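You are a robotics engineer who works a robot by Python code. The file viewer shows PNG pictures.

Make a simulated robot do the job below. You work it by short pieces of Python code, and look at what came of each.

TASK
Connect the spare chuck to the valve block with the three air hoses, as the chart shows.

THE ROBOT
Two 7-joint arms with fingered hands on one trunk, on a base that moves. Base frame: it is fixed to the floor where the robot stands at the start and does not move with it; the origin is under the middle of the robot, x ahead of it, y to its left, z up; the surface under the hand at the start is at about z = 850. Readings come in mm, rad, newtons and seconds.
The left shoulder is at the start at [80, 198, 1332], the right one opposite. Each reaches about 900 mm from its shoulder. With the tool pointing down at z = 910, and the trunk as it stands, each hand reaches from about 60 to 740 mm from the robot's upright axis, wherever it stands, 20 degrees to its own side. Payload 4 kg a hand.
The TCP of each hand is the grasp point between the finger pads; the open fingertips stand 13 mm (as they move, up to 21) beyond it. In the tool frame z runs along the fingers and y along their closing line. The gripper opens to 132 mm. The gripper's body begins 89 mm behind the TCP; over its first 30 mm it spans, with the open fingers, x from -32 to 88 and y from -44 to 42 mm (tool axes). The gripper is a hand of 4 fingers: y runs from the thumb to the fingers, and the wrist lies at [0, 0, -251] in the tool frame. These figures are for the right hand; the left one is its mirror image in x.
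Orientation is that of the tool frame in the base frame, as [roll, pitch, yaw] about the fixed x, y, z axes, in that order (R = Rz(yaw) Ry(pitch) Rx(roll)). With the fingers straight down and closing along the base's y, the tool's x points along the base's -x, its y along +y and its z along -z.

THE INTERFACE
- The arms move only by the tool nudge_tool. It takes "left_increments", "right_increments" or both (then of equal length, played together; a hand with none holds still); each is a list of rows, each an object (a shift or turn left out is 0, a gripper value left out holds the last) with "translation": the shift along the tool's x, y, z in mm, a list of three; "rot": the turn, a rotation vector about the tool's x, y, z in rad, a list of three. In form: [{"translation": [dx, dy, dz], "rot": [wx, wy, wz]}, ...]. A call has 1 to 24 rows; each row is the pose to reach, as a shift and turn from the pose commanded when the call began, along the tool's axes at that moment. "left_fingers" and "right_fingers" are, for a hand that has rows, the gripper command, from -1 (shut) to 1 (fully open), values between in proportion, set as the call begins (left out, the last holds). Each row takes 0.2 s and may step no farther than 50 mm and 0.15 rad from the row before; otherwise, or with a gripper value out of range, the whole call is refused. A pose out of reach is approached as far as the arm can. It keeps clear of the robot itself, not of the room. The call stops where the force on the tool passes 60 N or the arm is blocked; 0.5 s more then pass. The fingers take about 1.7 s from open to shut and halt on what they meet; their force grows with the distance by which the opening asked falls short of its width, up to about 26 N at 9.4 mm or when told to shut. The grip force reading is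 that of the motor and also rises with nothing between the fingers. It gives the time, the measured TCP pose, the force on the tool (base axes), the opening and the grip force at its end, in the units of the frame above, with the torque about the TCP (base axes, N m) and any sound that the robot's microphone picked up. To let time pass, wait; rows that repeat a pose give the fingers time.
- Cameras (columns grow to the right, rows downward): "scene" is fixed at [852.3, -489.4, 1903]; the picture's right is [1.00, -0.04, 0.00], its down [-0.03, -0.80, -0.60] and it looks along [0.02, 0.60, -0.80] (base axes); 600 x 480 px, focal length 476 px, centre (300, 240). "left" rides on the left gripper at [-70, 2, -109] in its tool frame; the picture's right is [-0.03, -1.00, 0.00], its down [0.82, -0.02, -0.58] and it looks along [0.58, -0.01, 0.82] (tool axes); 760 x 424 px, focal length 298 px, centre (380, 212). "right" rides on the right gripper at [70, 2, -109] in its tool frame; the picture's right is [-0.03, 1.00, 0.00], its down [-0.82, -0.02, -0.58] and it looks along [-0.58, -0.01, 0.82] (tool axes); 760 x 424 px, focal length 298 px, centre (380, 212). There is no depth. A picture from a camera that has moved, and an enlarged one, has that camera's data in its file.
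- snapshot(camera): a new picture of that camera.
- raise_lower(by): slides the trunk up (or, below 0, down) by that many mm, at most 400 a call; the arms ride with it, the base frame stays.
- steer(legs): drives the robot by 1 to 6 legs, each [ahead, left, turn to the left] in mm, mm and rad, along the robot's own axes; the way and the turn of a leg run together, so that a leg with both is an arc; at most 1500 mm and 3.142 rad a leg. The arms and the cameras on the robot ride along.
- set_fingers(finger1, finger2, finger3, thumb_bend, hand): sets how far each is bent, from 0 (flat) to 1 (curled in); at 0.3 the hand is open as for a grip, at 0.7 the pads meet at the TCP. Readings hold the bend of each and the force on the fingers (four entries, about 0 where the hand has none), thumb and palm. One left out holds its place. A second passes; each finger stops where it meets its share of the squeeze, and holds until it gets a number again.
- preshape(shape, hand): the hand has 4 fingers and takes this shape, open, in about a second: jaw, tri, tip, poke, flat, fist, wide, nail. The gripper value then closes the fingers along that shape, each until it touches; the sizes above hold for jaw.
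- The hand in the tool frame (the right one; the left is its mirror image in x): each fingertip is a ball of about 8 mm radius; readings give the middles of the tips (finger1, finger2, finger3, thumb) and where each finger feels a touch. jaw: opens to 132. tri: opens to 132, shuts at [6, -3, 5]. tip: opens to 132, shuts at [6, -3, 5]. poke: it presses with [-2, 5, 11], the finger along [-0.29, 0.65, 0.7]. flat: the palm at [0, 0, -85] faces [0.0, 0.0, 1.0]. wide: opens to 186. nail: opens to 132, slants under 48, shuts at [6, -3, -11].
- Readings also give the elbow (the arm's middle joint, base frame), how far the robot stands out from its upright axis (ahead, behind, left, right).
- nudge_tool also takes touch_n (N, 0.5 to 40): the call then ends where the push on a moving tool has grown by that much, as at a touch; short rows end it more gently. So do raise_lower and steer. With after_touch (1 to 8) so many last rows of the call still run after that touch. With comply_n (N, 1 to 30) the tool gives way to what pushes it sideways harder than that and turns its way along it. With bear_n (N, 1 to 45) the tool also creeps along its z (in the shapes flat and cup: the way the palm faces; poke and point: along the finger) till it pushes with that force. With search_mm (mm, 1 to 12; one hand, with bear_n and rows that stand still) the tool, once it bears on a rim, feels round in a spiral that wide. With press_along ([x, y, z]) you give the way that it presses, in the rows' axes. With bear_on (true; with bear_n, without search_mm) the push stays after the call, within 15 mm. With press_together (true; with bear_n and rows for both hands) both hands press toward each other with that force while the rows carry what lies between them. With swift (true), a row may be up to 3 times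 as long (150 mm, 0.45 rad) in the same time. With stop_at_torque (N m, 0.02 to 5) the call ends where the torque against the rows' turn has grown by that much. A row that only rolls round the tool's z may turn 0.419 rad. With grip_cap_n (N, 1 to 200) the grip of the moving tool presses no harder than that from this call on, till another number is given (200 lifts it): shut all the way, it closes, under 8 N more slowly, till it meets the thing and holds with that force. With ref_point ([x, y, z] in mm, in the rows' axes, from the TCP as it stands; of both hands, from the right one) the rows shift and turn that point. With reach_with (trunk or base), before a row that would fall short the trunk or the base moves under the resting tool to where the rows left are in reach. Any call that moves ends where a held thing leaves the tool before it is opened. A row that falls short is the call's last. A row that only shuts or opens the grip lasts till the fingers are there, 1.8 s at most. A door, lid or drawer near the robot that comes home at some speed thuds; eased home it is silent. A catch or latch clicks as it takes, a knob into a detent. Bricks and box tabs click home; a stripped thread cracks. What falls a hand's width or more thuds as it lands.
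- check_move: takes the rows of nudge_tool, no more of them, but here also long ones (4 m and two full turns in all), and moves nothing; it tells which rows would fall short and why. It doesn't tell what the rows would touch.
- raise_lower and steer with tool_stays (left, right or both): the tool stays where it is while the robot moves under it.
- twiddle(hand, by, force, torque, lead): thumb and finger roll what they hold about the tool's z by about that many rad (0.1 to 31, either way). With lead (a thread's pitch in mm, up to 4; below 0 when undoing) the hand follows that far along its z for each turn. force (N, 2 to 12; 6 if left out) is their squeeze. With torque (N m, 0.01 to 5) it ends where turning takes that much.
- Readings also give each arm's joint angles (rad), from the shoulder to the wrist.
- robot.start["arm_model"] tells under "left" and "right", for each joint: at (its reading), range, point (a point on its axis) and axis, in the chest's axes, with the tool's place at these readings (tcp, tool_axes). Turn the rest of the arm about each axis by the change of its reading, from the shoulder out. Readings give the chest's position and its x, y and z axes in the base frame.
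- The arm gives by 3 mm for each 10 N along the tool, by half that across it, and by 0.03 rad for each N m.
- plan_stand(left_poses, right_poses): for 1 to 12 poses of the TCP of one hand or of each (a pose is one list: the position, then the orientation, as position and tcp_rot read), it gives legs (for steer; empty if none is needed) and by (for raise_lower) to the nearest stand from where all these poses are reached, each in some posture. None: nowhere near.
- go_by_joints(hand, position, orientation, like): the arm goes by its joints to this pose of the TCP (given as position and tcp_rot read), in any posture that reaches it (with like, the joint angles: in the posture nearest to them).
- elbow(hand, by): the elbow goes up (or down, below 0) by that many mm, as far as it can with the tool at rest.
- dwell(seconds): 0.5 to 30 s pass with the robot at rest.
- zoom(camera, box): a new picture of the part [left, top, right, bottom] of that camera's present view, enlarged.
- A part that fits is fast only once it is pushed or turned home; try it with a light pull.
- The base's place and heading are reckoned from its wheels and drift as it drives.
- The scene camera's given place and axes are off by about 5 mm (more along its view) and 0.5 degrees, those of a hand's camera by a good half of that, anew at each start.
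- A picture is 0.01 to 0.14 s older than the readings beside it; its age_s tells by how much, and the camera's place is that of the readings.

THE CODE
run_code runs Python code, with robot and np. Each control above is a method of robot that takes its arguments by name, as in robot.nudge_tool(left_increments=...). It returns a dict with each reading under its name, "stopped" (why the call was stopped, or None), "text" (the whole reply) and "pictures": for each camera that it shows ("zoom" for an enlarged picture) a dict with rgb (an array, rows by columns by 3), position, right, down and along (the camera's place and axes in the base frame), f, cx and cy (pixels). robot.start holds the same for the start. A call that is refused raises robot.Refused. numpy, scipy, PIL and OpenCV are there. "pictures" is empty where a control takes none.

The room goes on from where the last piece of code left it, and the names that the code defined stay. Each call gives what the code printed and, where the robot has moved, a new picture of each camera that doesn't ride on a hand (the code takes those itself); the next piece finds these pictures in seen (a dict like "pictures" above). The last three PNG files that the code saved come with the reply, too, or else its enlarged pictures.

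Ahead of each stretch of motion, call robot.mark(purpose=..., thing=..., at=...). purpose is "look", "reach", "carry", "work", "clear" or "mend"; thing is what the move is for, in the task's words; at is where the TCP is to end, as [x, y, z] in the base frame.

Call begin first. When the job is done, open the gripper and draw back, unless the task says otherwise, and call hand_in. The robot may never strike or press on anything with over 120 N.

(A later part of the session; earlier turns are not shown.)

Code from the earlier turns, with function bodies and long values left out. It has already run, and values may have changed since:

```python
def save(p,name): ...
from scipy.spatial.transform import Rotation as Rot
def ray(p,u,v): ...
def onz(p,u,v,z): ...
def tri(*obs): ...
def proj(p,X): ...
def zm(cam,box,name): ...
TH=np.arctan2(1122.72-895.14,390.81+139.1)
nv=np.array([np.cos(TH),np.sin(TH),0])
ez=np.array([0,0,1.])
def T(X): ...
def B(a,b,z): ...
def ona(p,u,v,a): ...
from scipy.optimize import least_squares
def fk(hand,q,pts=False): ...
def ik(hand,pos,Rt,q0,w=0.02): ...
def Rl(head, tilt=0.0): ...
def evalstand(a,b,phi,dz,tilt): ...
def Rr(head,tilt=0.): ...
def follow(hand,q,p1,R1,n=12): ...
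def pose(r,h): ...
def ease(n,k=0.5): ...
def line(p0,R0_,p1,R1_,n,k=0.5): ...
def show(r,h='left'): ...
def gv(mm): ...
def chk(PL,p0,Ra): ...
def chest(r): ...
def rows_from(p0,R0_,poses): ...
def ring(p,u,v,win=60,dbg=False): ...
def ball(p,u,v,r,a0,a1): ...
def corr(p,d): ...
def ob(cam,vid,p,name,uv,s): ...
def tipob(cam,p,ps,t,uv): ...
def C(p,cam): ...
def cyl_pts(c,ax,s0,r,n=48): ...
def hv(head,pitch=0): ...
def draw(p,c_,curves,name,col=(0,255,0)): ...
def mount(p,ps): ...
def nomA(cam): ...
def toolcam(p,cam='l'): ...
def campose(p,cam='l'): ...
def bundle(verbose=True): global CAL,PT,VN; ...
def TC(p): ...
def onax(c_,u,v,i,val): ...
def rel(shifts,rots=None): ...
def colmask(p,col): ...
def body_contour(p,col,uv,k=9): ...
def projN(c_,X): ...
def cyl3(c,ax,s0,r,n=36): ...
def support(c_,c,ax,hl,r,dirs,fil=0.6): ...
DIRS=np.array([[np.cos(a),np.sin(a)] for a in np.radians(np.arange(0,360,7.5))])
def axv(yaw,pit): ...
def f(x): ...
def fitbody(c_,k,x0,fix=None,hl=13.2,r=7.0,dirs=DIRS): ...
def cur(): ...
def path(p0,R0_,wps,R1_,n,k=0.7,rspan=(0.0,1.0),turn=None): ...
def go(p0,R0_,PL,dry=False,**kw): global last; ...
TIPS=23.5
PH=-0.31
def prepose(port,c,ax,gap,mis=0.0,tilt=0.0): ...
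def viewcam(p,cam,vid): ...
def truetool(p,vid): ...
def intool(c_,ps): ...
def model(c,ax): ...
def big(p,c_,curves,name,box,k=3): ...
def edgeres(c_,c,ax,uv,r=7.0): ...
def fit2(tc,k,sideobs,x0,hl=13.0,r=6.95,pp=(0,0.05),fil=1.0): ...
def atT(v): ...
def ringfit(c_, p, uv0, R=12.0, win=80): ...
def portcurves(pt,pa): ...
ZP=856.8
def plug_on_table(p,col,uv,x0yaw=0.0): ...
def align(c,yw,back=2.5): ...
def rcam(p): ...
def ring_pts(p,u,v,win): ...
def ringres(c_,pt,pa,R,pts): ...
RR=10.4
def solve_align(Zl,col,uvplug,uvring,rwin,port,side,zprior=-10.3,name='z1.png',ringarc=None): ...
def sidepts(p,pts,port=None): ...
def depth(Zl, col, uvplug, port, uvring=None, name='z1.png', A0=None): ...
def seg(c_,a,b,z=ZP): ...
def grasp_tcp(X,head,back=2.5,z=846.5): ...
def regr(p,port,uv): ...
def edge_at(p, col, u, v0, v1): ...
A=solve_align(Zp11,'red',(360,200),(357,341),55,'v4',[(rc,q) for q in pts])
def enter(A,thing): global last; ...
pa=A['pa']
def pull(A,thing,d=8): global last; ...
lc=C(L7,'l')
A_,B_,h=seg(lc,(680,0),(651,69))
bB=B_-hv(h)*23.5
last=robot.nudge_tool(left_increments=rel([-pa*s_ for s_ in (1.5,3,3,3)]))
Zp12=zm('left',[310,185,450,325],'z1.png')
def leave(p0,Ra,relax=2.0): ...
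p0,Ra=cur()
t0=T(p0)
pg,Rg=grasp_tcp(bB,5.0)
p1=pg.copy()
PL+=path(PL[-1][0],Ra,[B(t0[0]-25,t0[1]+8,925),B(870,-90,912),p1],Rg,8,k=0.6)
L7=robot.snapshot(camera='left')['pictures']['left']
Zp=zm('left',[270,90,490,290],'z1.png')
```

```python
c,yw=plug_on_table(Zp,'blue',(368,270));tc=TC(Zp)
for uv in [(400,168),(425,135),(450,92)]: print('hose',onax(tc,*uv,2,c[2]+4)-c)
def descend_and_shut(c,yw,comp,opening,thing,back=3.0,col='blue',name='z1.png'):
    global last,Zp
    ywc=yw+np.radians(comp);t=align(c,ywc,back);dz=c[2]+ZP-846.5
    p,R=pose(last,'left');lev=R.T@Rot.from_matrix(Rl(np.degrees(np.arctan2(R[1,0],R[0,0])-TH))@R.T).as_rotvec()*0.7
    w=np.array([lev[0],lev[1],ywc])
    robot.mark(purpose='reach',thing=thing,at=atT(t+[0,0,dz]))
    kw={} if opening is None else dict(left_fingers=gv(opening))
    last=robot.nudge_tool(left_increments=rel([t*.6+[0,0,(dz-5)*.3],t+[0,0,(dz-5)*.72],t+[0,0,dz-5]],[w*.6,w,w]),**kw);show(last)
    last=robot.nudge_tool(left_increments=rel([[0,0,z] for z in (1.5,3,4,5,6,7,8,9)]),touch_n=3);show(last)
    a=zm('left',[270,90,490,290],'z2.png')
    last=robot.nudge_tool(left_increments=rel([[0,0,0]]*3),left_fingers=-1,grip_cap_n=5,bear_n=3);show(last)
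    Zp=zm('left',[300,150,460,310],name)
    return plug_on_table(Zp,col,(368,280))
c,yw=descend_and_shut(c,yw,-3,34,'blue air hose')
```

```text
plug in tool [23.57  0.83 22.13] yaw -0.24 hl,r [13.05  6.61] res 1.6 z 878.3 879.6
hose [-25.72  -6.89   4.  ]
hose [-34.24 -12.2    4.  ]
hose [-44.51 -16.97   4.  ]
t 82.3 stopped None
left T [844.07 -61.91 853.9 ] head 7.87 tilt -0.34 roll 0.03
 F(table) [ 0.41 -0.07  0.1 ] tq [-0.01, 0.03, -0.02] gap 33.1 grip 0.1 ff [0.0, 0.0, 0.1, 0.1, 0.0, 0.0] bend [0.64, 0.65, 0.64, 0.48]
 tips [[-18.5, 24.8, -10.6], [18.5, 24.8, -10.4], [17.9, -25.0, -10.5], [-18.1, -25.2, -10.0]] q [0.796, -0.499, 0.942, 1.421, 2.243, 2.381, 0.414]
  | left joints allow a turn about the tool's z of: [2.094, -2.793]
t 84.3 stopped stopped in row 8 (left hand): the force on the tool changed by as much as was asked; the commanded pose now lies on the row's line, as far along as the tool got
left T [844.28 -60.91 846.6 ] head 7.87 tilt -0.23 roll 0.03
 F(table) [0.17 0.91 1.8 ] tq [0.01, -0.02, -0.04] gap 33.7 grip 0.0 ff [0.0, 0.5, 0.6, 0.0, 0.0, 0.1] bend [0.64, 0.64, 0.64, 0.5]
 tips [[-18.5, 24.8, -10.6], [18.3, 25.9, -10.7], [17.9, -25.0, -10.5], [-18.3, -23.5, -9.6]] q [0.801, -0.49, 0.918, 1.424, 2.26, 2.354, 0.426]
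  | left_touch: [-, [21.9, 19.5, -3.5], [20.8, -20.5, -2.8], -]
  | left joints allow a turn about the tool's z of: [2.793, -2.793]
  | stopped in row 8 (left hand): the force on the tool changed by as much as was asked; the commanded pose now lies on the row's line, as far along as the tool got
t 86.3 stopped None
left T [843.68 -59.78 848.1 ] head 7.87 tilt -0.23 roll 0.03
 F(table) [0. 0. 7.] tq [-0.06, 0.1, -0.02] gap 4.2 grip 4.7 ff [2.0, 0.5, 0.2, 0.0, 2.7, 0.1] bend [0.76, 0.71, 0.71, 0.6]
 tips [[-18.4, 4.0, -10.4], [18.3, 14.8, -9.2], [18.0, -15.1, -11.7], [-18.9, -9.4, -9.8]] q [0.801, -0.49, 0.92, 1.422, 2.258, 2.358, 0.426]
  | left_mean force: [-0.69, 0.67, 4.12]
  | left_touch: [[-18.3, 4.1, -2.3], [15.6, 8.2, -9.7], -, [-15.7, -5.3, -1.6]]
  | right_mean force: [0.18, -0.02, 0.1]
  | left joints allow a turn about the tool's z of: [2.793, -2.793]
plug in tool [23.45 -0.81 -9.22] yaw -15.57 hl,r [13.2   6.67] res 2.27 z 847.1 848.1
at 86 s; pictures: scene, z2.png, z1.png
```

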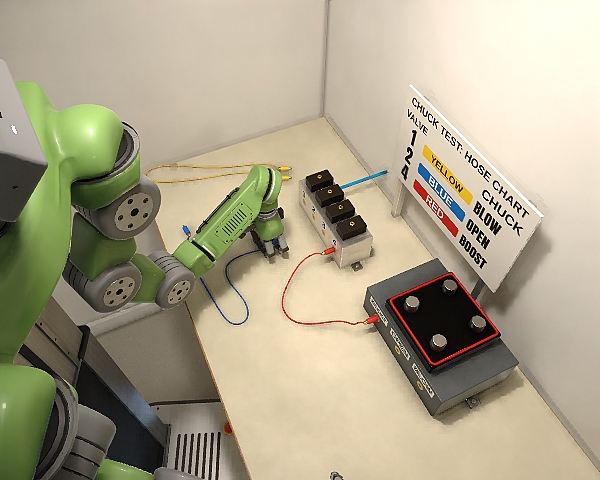

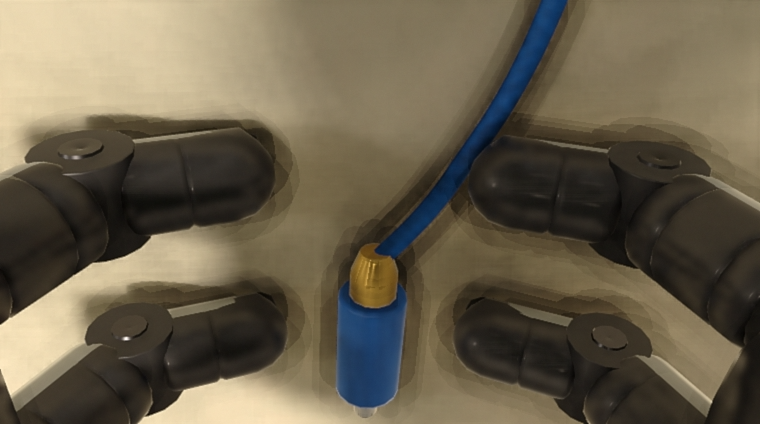

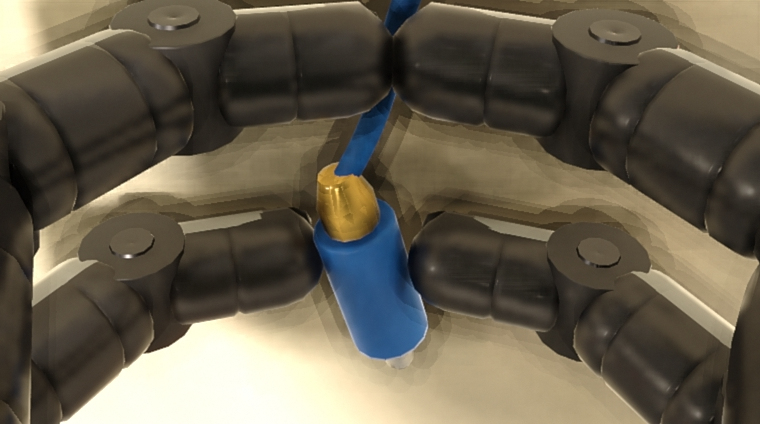

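```python
PINCH=np.array([18.1,0,-10.4])
def rel_target(c,yw,comp,back,tilt):
    # tool-relative pose that puts the pinch on the plug's axis, leaning by tilt
    p,R=pose(last,'left');hd=np.degrees(np.arctan2(R[1,0],R[0,0])-TH)
    Rr_=R.T@Rl(hd-np.degrees(yw)-comp,tilt)
    return c-axv(yw,0)*back-Rr_@PINCH,Rot.from_matrix(Rr_).as_rotvec()
t,w=rel_target(c,yw,-2,4.0,-4);print(t,np.degrees(w))
robot.mark(purpose='mend',thing='blue air hose',at=atT(t))
u=np.array([0,0,-1.]);txy=t*[1,1,0]
S=[u*0.5,u*7,u*11+txy*.3,u*11+txy*.7,u*9+txy];W=[w*0,w*0,w*.33,w*.72,w]
last=robot.nudge_tool(left_increments=rel(S,W),left_fingers=gv(17));show(last)
Zp=zm('left',[300,130,460,300],'z1.png')
```

```text
[ 1.72  5.93 -0.03] [ -0.61  -3.74 -17.56]
t 88.8 stopped None
left T [845.46 -66.53 855.1 ] head 25.98 tilt -4.01 roll 0.09
 F(table) [0.08 0.95 0.  ] tq [-0.02, -0.02, 0.01] gap 17.2 grip 0.0 ff [0.1, 0.0, 0.0, 0.0, 0.1, 0.0] bend [0.7, 0.7, 0.7, 0.55]
 tips [[-17.9, 17.2, -10.9], [17.7, 16.7, -10.1], [17.5, -16.7, -10.5], [-19.3, -15.9, -10.7]] q [0.787, -0.433, 0.932, 1.367, 2.154, 2.513, 0.641]
  | left joints allow a turn about the tool's z of: [3.142, -2.618]
at 89 s; pictures: scene, z1.png
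```

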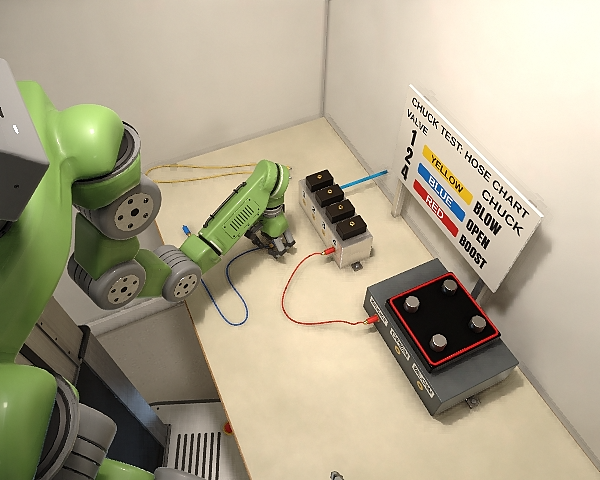

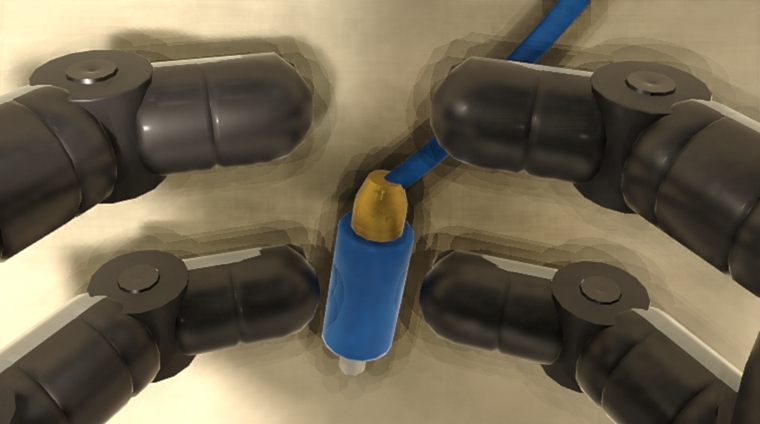

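```python
def plug_on_table(p,col,uv,x0yaw=0.0):
    pc,Rc_=campose(p);pr,Rr_=pose(last,'left');pz=(pc[2]+pr[2])/2;Rm=Rot.from_matrix([Rc_,Rr_]).mean().as_matrix()
    up=Rm.T@ez
    tc=TC(p);k=body_contour(p,col,np.array(uv,float)) if isinstance(col,str) else col;sup=(k@DIRS.T).max(0)+.5
    def mk(x):
        z=(ZP-pz-up[0]*x[0]-up[1]*x[1])/up[2];a=axv(x[2],0);a=a-up*(a@up);return np.array([x[0],x[1],z]),a/np.linalg.norm(a)
    c0=onax(tc,*k.mean(0),2,pz-ZP)
    s_=least_squares(lambda x:support(tc,*mk(x),x[3],x[4],DIRS,1.0)-sup,[c0[0],c0[1],x0yaw,13,7],loss='soft_l1');x=s_.x;c,a=mk(x)
    print('plug in tool',c,'yaw',np.degrees(x[2]).round(2),'hl,r',x[3:],'res',np.std(s_.fun).round(2),'z',pc[2].round(1),pr[2])
    return c,x[2]
c,yw=plug_on_table(Zp,'blue',(368,290))
t,w=rel_target(c,yw,-2.5,4.0,-4);print(t,np.degrees(w))
```

```text
plug in tool [21.9   0.57 -3.56] yaw 7.14 hl,r [13.17  6.61] res 1.95 z 854.5 855.1
[-0.11 -1.46  6.83] [0.42 0.01 4.63]
at 89 s; pictures: none, as the robot has not moved
```

```python
dn=pose(last,'left')[1].T@(-ez);txy=t-dn*(t@dn);dz=t@dn
S=[txy*.6,txy+dn*2]+[txy+dn*z for z in (4,5.5,7,8,9,10,11)]
last=robot.nudge_tool(left_increments=rel(S,[w*.6]+[w]*8),touch_n=5);show(last)
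Zp=zm('left',[300,130,460,300],'z1.png');c,yw=plug_on_table(Zp,'blue',(368,290))
```

```text
t 91.0 stopped stopped in row 8 (left hand): the force on the tool changed by as much as was asked; the commanded pose now lies on the row's line, as far along as the tool got
left T [844.16 -65.75 849.2 ] head 21.22 tilt -3.78 roll -0.38
 F(table) [-0.29 -0.42  2.9 ] tq [-0.01, 0.02, 0.0] gap 17.8 grip 0.0 ff [0.0, 0.1, 0.0, 0.0, 0.0, 0.1] bend [0.7, 0.7, 0.7, 0.55]
 tips [[-17.9, 17.2, -10.9], [17.8, 16.6, -10.5], [17.5, -16.7, -10.5], [-19.3, -15.9, -10.7]] q [0.782, -0.435, 0.915, 1.37, 2.175, 2.468, 0.592]
  | left joints allow a turn about the tool's z of: [3.316, -2.618]
  | stopped in row 8 (left hand): the force on the tool changed by as much as was asked; the commanded pose now lies on the row's line, as far along as the tool got
plug in tool [ 23.65   0.91 -10.42] yaw 2.45 hl,r [13.29  6.56] res 2.06 z 846.7 849.2
at 91 s; pictures: scene, z1.png
```

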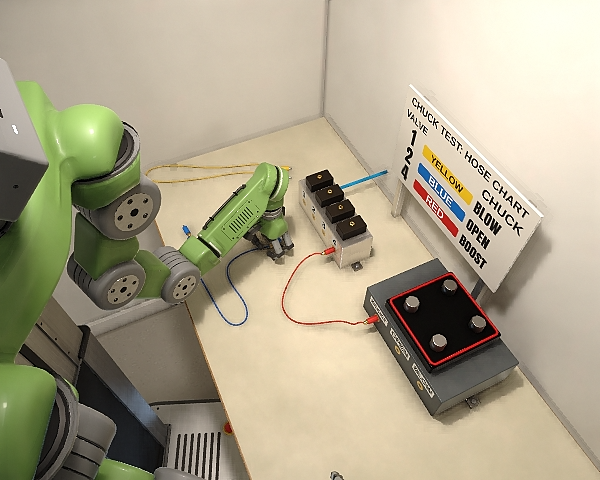

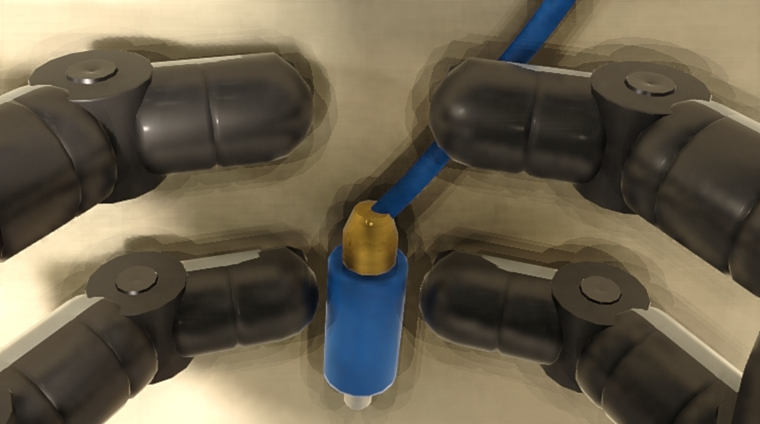

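```python
last=robot.nudge_tool(left_increments=rel([[0,0,0]]*3),left_fingers=-1,grip_cap_n=8,bear_n=3);show(last)
Zp=zm('left',[300,130,460,300],'z1.png');c,yw=plug_on_table(Zp,'blue',(368,300))
```

```text
t 92.9 stopped None
left T [844.16 -64.23 848.3 ] head 21.1 tilt -3.78 roll -0.38
 F(table) [-0.35  1.46  2.9 ] tq [-0.06, 0.07, 0.0] gap 2.4 grip 8.5 ff [0.0, 6.8, 6.1, 0.1, 0.1, 0.0] bend [0.77, 0.72, 0.73, 0.6]
 tips [[-18.6, 2.3, -10.9], [18.2, 13.1, -11.0], [18.1, -12.0, -10.9], [-19.6, -8.8, -10.2]] q [0.784, -0.435, 0.916, 1.368, 2.173, 2.47, 0.586]
  | left_mean force: [-0.89, 1.41, 3.04]
  | left_touch: [-, [17.6, 8.2, -10.0], [18.3, -6.8, -9.6], -]
  | right_mean force: [-0.23, -0.06, -0.15]
  | left joints allow a turn about the tool's z of: [3.316, -2.618]
plug in tool [27.18 -1.16 -9.92] yaw -6.72 hl,r [12.99  6.27] res 2.9 z 849.1 848.3
at 93 s; pictures: scene, z1.png
```

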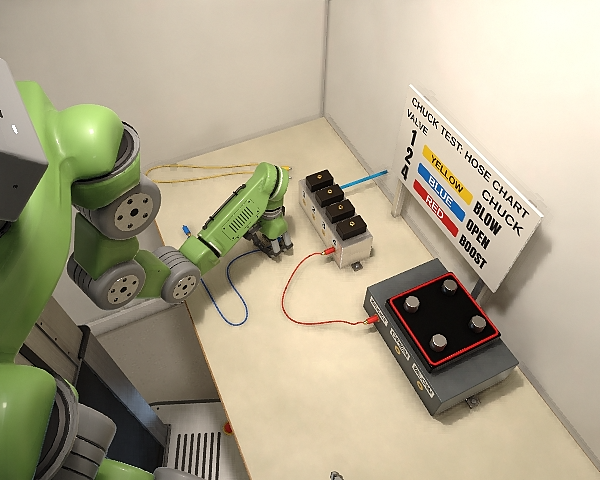

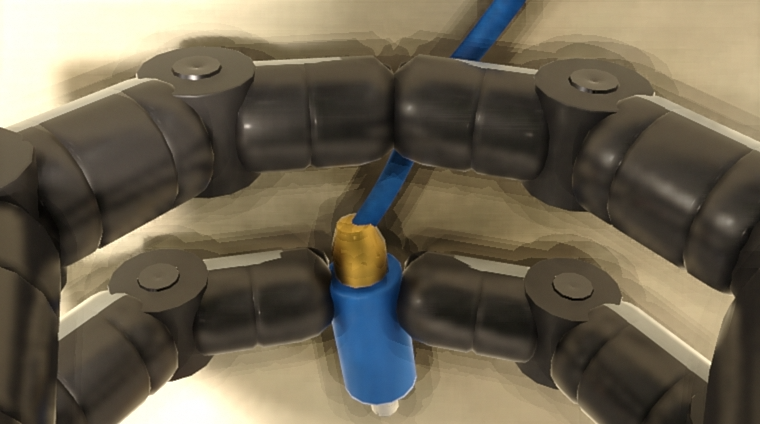

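```python
c_in=c.copy();ax_in=axv(yw,np.radians(-3.8))
p1,R1_=prepose('open',c_in,ax_in,13,mis=1.0,tilt=-3.0);print(T(p1))
p0,Ra=cur();t0=T(p0)
PL=[(p0+ez*8,Ra),(p0+ez*17,Ra)]+path(p0+ez*17,Ra,[B(838,-80,910),B(815,-220,950),B(835,-400,935),B(880,-468,898),p1],R1_,20,k=0.8,rspan=(0.05,0.9))
print([T(p).round() for p,_ in PL])
robot.mark(purpose='carry',thing='blue air hose to chuck port OPEN',at=[float(x) for x in p1])
go(p0,Ra,PL,grip_cap_n=12)
L7=robot.snapshot(camera='left')['pictures']['left']; save(L7,'l.png')
Zp11=zm('left',[310,190,450,330],'z1.png');Zr11=zm('right',[345,210,445,275],'z2.png')
```

```text
[ 918.5  -477.62  885.71]
[array([845., -64., 857.]), array([845., -64., 866.]), array([844., -65., 874.]), array([842., -68., 887.]), array([840., -75., 904.]), array([835., -92., 919.]), array([ 829., -115.,  930.]), array([ 823., -143.,  939.]), array([ 819., -174.,  946.]), array([ 815., -208.,  950.]), array([ 815., -243.,  950.]), array([ 817., -279.,  948.]), array([ 821., -314.,  946.]), array([ 825., -349.,  942.]), array([ 831., -382.,  938.]), array([ 839., -413.,  931.]), array([ 851., -437.,  920.]), array([ 865., -456.,  908.]), array([ 881., -469.,  897.]), array([ 898., -475.,  891.]), array([ 911., -477.,  888.]), array([ 918., -478.,  886.])]
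max step 35.9 0.031 left hand would fall short: row 8, 9, 10, 11, 12, 13, 14, 15, 16 (row 8: the arm would meet the robot's body; short by 21.0 mm and 0.017 rad; another posture of the arm reaches the last pose; with reach_with the robot looks for a place from which the rows are in reach)
at 95 s; pictures: scene, l.png, z1.png, z2.png
```

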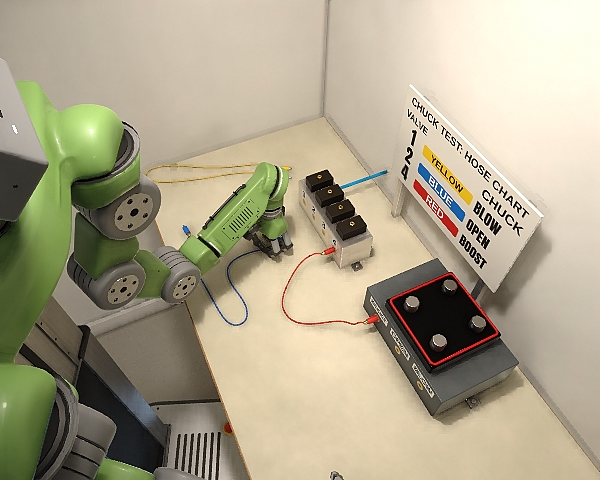

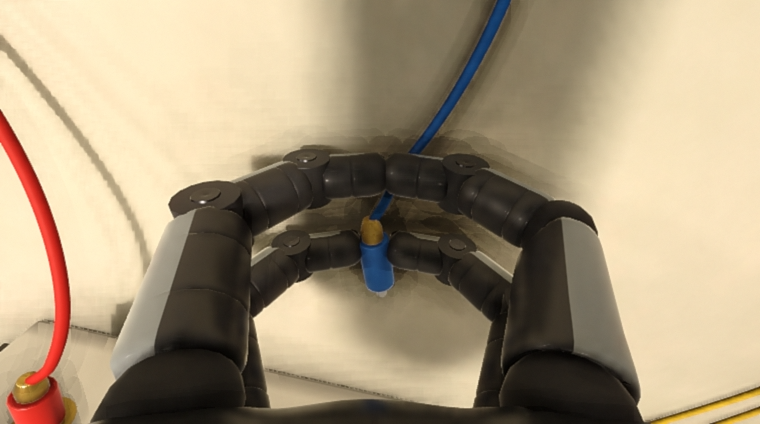

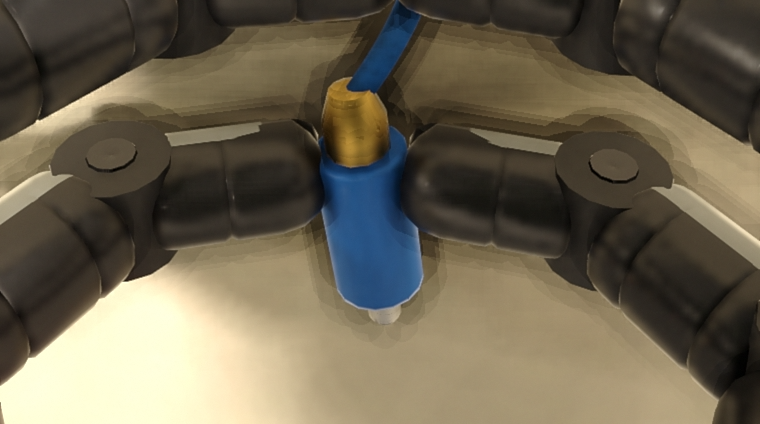

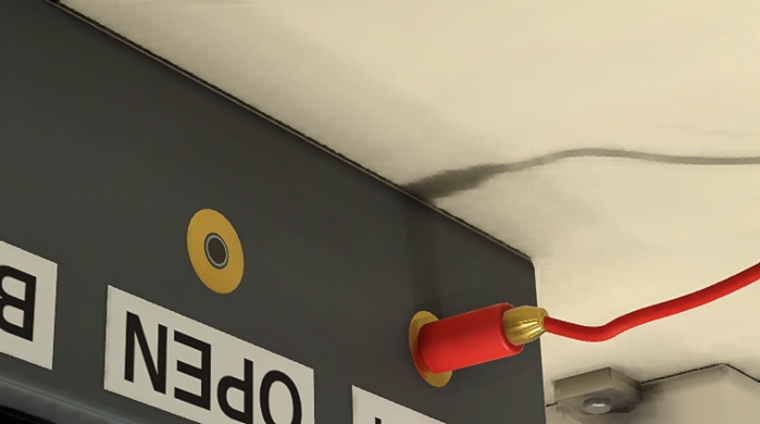

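```python
p0,Ra=cur()
PL=[(p0+ez*8,Ra),(p0+ez*17,Ra)]+path(p0+ez*17,Ra,[B(852,-85,905),B(872,-220,935),B(872,-400,930),B(890,-468,898),p1],R1_,20,k=0.8,rspan=(0.05,0.9))
print([T(p).round() for p,_ in PL])
robot.mark(purpose='carry',thing='blue air hose to chuck port OPEN',at=[float(x) for x in p1])
if go(p0,Ra,PL,grip_cap_n=12):
    L7=robot.snapshot(camera='left')['pictures']['left']; save(L7,'l.png')
    Zp11=zm('left',[310,190,450,330],'z1.png');Zr11=zm('right',[345,210,445,275],'z2.png')
```

```text
[array([845., -64., 857.]), array([845., -64., 866.]), array([846., -66., 873.]), array([848., -70., 885.]), array([850., -79., 899.]), array([855., -96., 911.]), array([ 860., -119.,  920.]), array([ 865., -145.,  927.]), array([ 869., -175.,  932.]), array([ 872., -206.,  935.]), array([ 872., -239.,  935.]), array([ 872., -272.,  935.]), array([ 872., -306.,  934.]), array([ 872., -339.,  933.]), array([ 872., -371.,  932.]), array([ 872., -401.,  930.]), array([ 875., -427.,  923.]), array([ 880., -449.,  912.]), array([ 888., -465.,  901.]), array([ 900., -474.,  892.]), array([ 911., -477.,  888.]), array([ 918., -478.,  886.])]
max step 33.5 0.031 every row is in reach
t 100.1 stopped None
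left T [ 919.29 -478.72  886.6 ] head -5.88 tilt -3.04 roll 0.03
 F(table) [-0.1   0.26  0.4 ] tq [-0.01, 0.01, -0.02] gap 2.0 grip 12.3 ff [0.0, 9.7, 9.8, 0.1, 0.0, 0.0] bend [0.77, 0.73, 0.73, 0.86]
 tips [[-17.8, 1.4, -10.9], [18.7, 11.9, -12.4], [17.5, -11.9, -11.9], [-19.5, -8.6, -11.5]] q [-0.246, 0.257, 0.492, 1.155, 2.161, 2.534, 1.11]
  | left_touch: [-, [18.1, 7.4, -10.8], [19.2, -6.3, -11.1], -]
  | left joints allow a turn about the tool's z of: [4.363, -1.92]
at 100 s; pictures: scene, l.png, z1.png, z2.png
```

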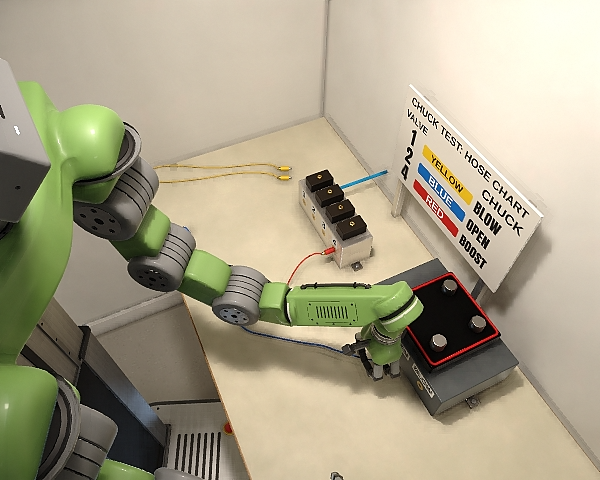

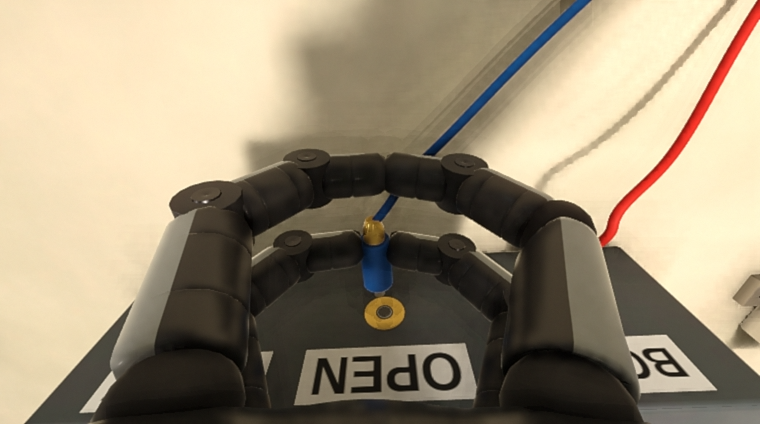

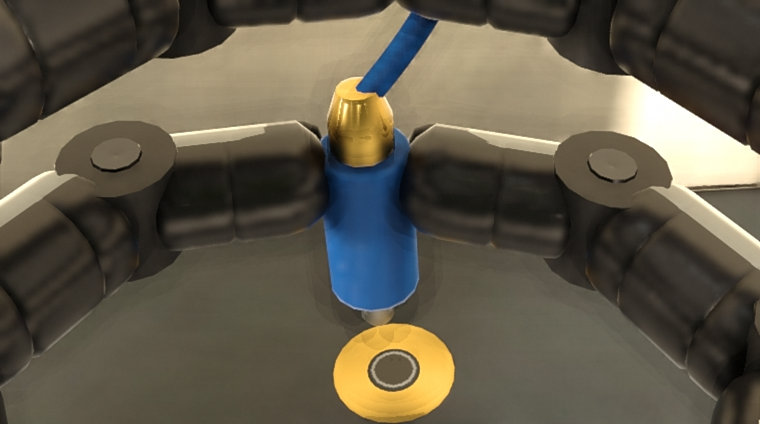

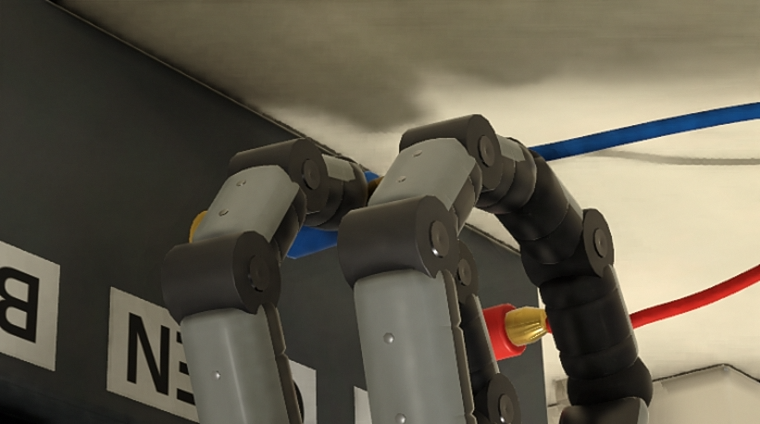

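```python
Zb=zm('right',[300,205,400,270],'z3.png');u=proj(rcam(Zb),PT['blow']);uvb=ring(Zb,u[0],u[1],65,True);dsh=(np.array(uvb)-u);print('shift',dsh,Zb['f'],Zr11['f'])
rc=rcam(Zr11);rc['cx']+=dsh[0];rc['cy']+=dsh[1]
print('OPEN ring predicted',proj(rc,PT['open']))
big(Zr11,rc,[cyl3(PT['open'],hv(PH),0,RR)],'z2.png',[170,140,420,300],3)
pts=[edge_at(Zr11,'blue',u,v-9,v+9) for u,v in ((300,256),(312,253),(324,250),(333,247))];print(pts)
```

```text
231.5 159.0 71.8 101.9
shift [ 1.62 -0.45] 1941.6 1941.6
OPEN ring predicted [217.39 253.09]
[(300.5, 256.6691211401425), (312.5, 253.27227200843436), (324.5, 249.33307413167444), (333.5, 246.3125)]
at 100 s; pictures: z3.png, z2.png
```

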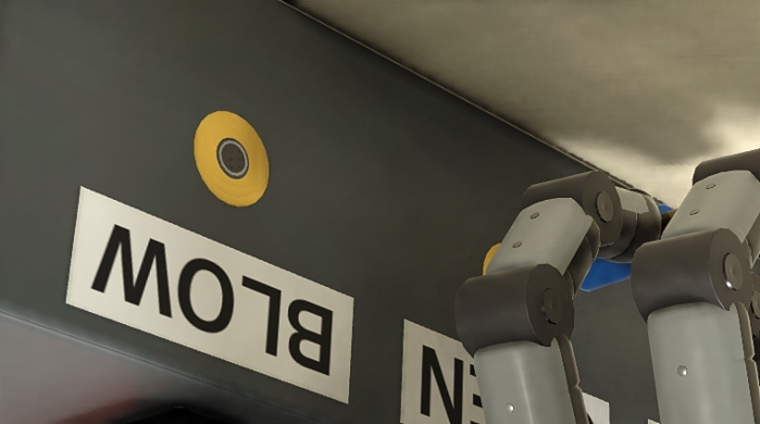

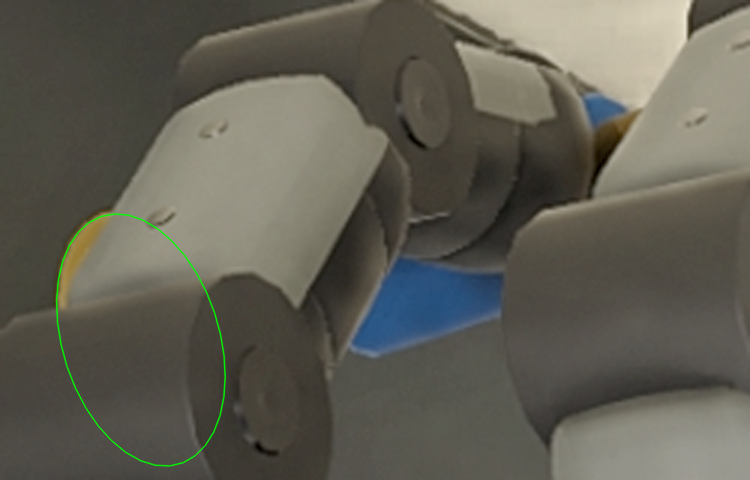

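```python
def solve_align(Zl,col,uvplug,uvring,rwin,port,side,zprior=-10.0,pitch0=0.0,name='z1.png',nip=None):
    tc=TC(Zl);k=body_contour(Zl,col,np.array(uvplug,float)) if not isinstance(col,np.ndarray) else col
    sup=(k@DIRS.T).max(0)+.5
    rp=ring_pts(Zl,uvring[0],uvring[1],rwin);rp=rp[rp[:,1]<421]
    pc,Rc_=campose(Zl);pr,Rr_=pose(last,'left');pm=(pc+pr)/2;Rm=Rot.from_matrix([Rc_,Rr_]).mean().as_matrix()
    def un(x): return x[:3],axv(x[3],x[4]),(pm+x[5:8],Rm@Rot.from_rotvec(x[8:11]).as_matrix())
    def f(x):
        c,ax,ps=un(x);pt=ps[1].T@(PT[port]-ps[0]);pa=ps[1].T@hv(PH)
        e=list((support(tc,c,ax,13.0,6.9,DIRS,1.0)-sup)/6)
        e+=list(ringres(tc,pt,pa,RR,rp)/0.35)
        e+=[edgeres(intool(c_,ps),c,ax,uv,6.9)/0.2 for c_,uv in side]
        e+=list(x[5:8]/0.9)+list(x[8:11]/0.003)+[(x[4]-np.radians(pitch0))/0.04,(x[2]-zprior)/1.5]
        if nip is not None: e+=[(proj(tc,c+ax*21)[0]-nip)/0.8]
        return np.array(e)
    c0=onax(tc,*k.mean(0),2,zprior)
    s_=least_squares(f,np.r_[c0,0,0,np.zeros(6)],loss='soft_l1',x_scale='jac');c,ax,ps=un(s_.x)
    pt=ps[1].T@(PT[port]-ps[0]);pa=ps[1].T@hv(PH);tip=c+ax*TIPS;d=pt-tip;off=d-pa*(d@pa)
    print('plug',c,'yaw,pitch',np.degrees(s_.x[3:5]),'tool corr',T(s_.x[5:8]),'side res',s_.fun[len(DIRS)+len(rp):len(DIRS)+len(rp)+len(side)]*.2)
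    print('gap',round(d@pa,2),'off',off,'port axis yaw,pitch',np.degrees([np.arctan2(pa[1],pa[0]),np.arcsin(pa[2])]))
    u=proj(tc,c).astype(int);box=[max(u[0]-130,0),max(u[1]-170,0),min(u[0]+130,760),424]
    big(Zl,tc,model(c,ax)+[cyl3(pt,pa,0,RR),cyl3(pt,pa,0,3.2)],name,box,2)
    return dict(c=c,ax=ax,ps=ps,pt=pt,pa=pa,gap=d@pa,off=off)
A=solve_align(Zp11,'blue',(372,240),(394,373),54,'open',[(rc,q) for q in pts+[(366.7,170.5)]],pitch0=-3.8,nip=377.5)
big(Zr11,intool(rc,A['ps']),model(A['c'],A['ax'])+[cyl3(A['pt'],A['pa'],0,RR)],'z2.png',[170,140,420,300],3)
```

```text
plug [28.58 -1.25 -9.34] yaw,pitch [-3.08 -4.43] tool corr [-0.01  0.06  0.45] side res [0.03 0.12 0.09 0.05 0.26]
gap 10.62 off [-0.15 -1.99  0.94] port axis yaw,pitch [-5.63 -2.98]
at 100 s; pictures: z1.png, z2.png
```

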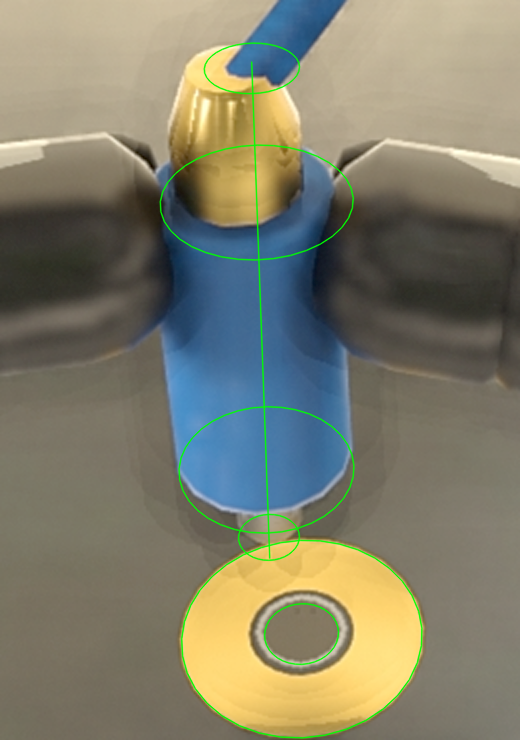

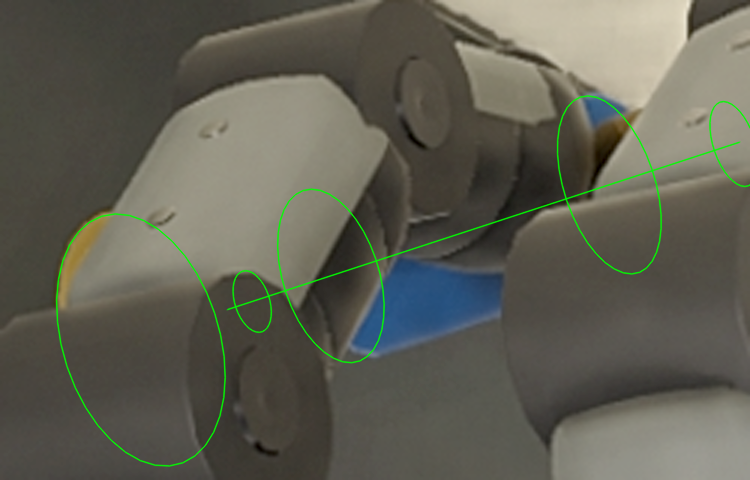

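```python
def enter(A,thing,dyaw=0.0,dpitch=0.0):
    global last
    pa=A['pa'];off=A['off'];g=A['gap'];tip=A['c']+A['ax']*TIPS
    w=np.array([0,-np.radians(dpitch),np.radians(dyaw)]);Rw=Rot.from_rotvec(w).as_matrix();off=off+tip-Rw@tip
    robot.mark(purpose='work',thing=thing,at=atT(off+pa*(g+11)))
    S=[off*.7+pa*(g-2.5)*.5,off+pa*(g-2.5)]+[off+pa*(g+s_) for s_ in (-1,.5,2,3.5,5,6.5,8,9,10,11,12)]
    last=robot.nudge_tool(left_increments=rel(S,[w*.7]+[w]*(len(S)-1)),touch_n=6);show(last)
    A['pa']=Rw.T@pa
enter(A,'blue air hose into chuck port OPEN',dyaw=-2.3)
Zp12=zm('left',[310,190,450,330],'z3.png');Zr13=zm('right',[345,210,445,275],'z2.png')
depth(Zp12,'blue',(372,240),'open')
```

```text
t 102.8 stopped stopped in row 11 (left hand): the force on the tool changed by as much as was asked; the commanded pose now lies on the row's line, as far along as the tool got
left T [ 935.35 -478.32  884.  ] head -3.59 tilt -3.09 roll -0.15
 F(table) [-2.52 -0.55 -0.9 ] tq [0.0, -0.03, 0.01] gap 2.0 grip 11.8 ff [0.0, 10.1, 10.0, 0.0, 0.0, 0.0] bend [0.77, 0.73, 0.73, 0.86]
 tips [[-17.8, 1.4, -10.9], [18.7, 11.9, -12.4], [17.5, -11.9, -11.9], [-19.5, -8.6, -11.5]] q [-0.225, 0.326, 0.435, 1.117, 2.199, 2.48, 1.169]
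  | left_touch: [-, [17.6, 7.7, -11.4], [19.7, -7.0, -10.4], -]
  | left joints allow a turn about the tool's z of: [4.363, -1.92]
  | stopped in row 11 (left hand): the force on the tool changed by as much as was asked; the commanded pose now lies on the row's line, as far along as the tool got
plug [28.68 -0.76 -9.34] yaw -2.4 body-to-face gap 6.4 dy -0.5
at 103 s; pictures: scene, z3.png, z2.png, z1.png
```

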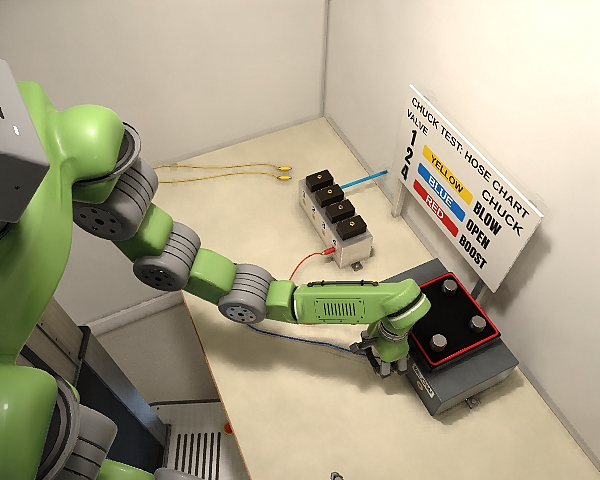

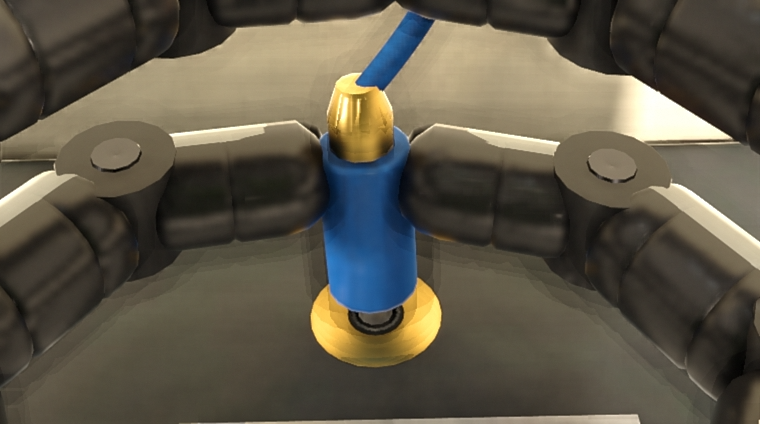

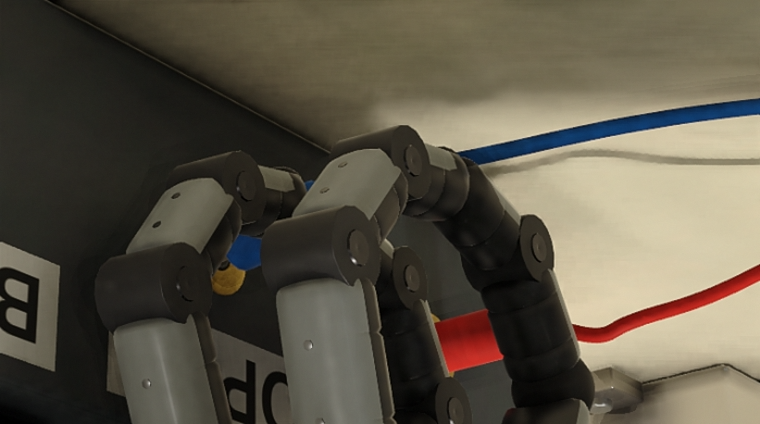

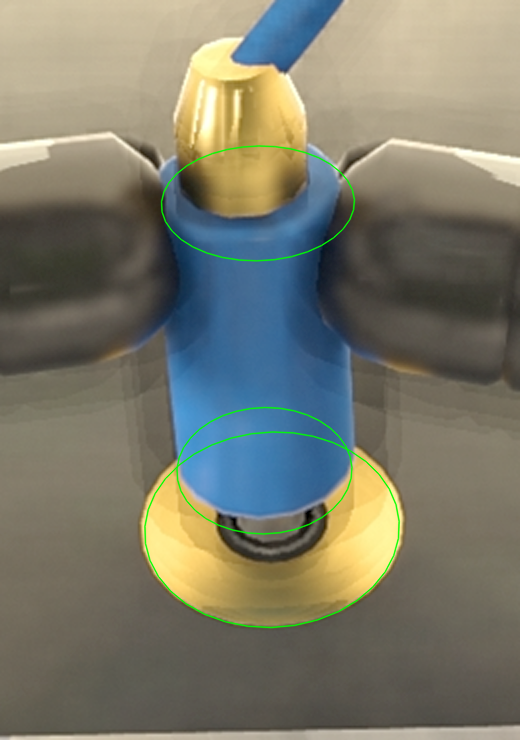

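```python
def home(A,thing,gap):
    global last
    pa=A['pa'];n=11;D=gap+5.3
    last=robot.nudge_tool(left_increments=rel([pa*D*(i+1)/n for i in range(n)]),touch_n=20,grip_cap_n=18);show(last)
    ok='snap' in last['text']
    if ok:
        F=-T(last['left_wrist_force'])[0]
        pull(A,thing,d=float(np.clip(F*0.42+3.2,5,11)))
    return ok
print(home(A,'blue air hose in chuck port OPEN',6.6))
Zp12=zm('left',[310,190,450,330],'z3.png')
depth(Zp12,'blue',(372,240),'open')
L7=robot.snapshot(camera='right')['pictures']['right']; save(L7,'r.png')
```

```text
t 105.3 stopped None
left T [ 939.06 -479.59  886.5 ] head -3.42 tilt -3.15 roll 0.03
 F(table) [-16.58   0.92   1.1 ] tq [0.04, -0.13, 0.06] gap 1.4 grip 18.0 ff [0.0, 14.0, 16.3, 0.0, 0.0, 0.1] bend [0.77, 0.73, 0.73, 0.86]
 tips [[-17.8, 1.4, -10.9], [18.7, 11.9, -12.4], [17.5, -11.9, -11.9], [-19.5, -8.6, -11.5]] q [-0.218, 0.358, 0.412, 1.093, 2.218, 2.461, 1.18]
  | left_touch: [-, [18.0, 7.3, -11.1], [19.0, -6.7, -11.4], -]
  | left joints allow a turn about the tool's z of: [4.363, -1.92]
False
plug [27.27 -0.78 -9.34] yaw -5.2 body-to-face gap 3.9 dy -0.5
at 105 s; pictures: scene, z3.png, z1.png, r.png
```

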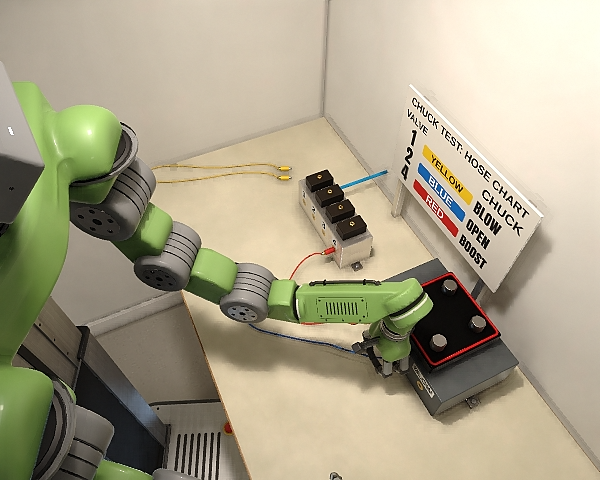

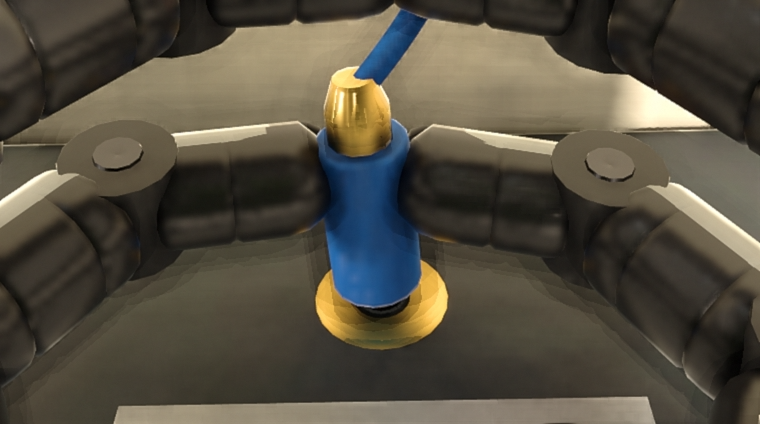

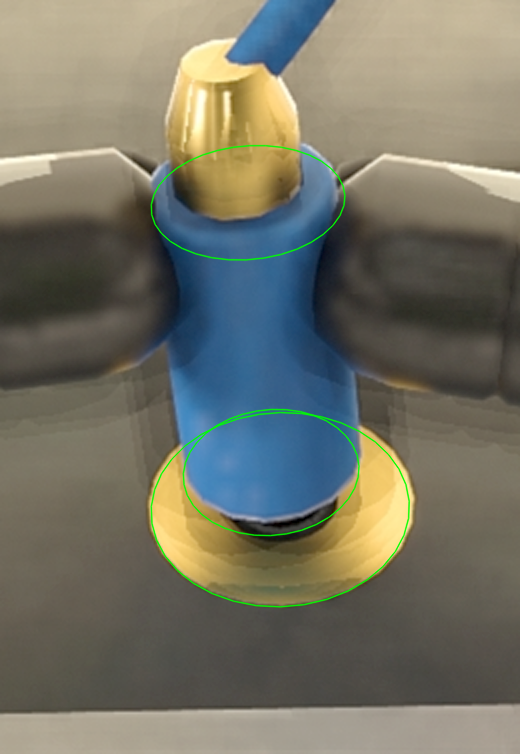

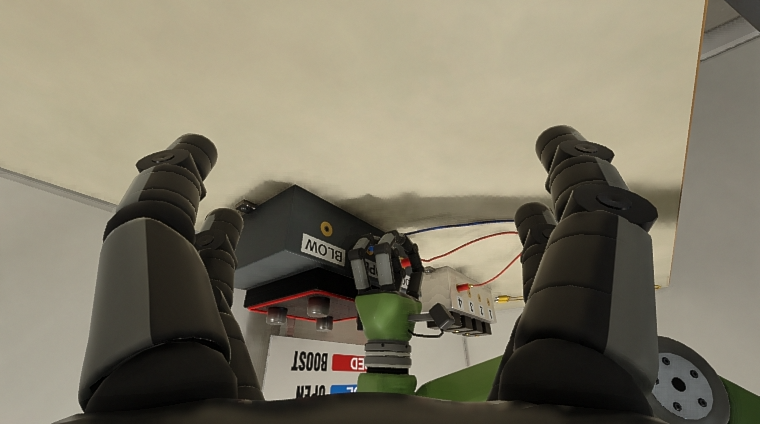

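```python
pa=A['pa']
last=robot.nudge_tool(left_increments=rel([pa*s_+np.array([0,-0.8,0])*min(1,s_/2) for s_ in np.arange(1,7.1,1)]),touch_n=14,grip_cap_n=26);show(last)
Zp12=zm('left',[310,190,450,330],'z3.png')
depth(Zp12,'blue',(372,240),'open')
```

```text
t 106.8 stopped None
left T [ 944.76 -478.23  885.  ] head -3.53 tilt -3.15 roll -0.03
 F(table) [-22.78   2.71   3.3 ] tq [0.11, -0.29, -0.02] gap 1.1 grip 25.9 ff [0.0, 20.9, 23.7, 0.0, 0.1, 0.0] bend [0.77, 0.73, 0.74, 0.86]
 tips [[-17.8, 1.4, -10.9], [18.7, 11.9, -12.4], [18.0, -10.5, -12.4], [-19.5, -6.8, -11.2]] q [-0.209, 0.377, 0.398, 1.079, 2.229, 2.445, 1.182]
  | left_touch: [-, [17.7, 7.4, -11.0], [19.1, -7.1, -11.1], -]
  | left joints allow a turn about the tool's z of: [4.363, -1.92]
  | heard: snap
plug [26.63 -0.22 -9.34] yaw -4.1 body-to-face gap -1.2 dy -0.25
at 107 s; pictures: scene, z3.png, z1.png
```

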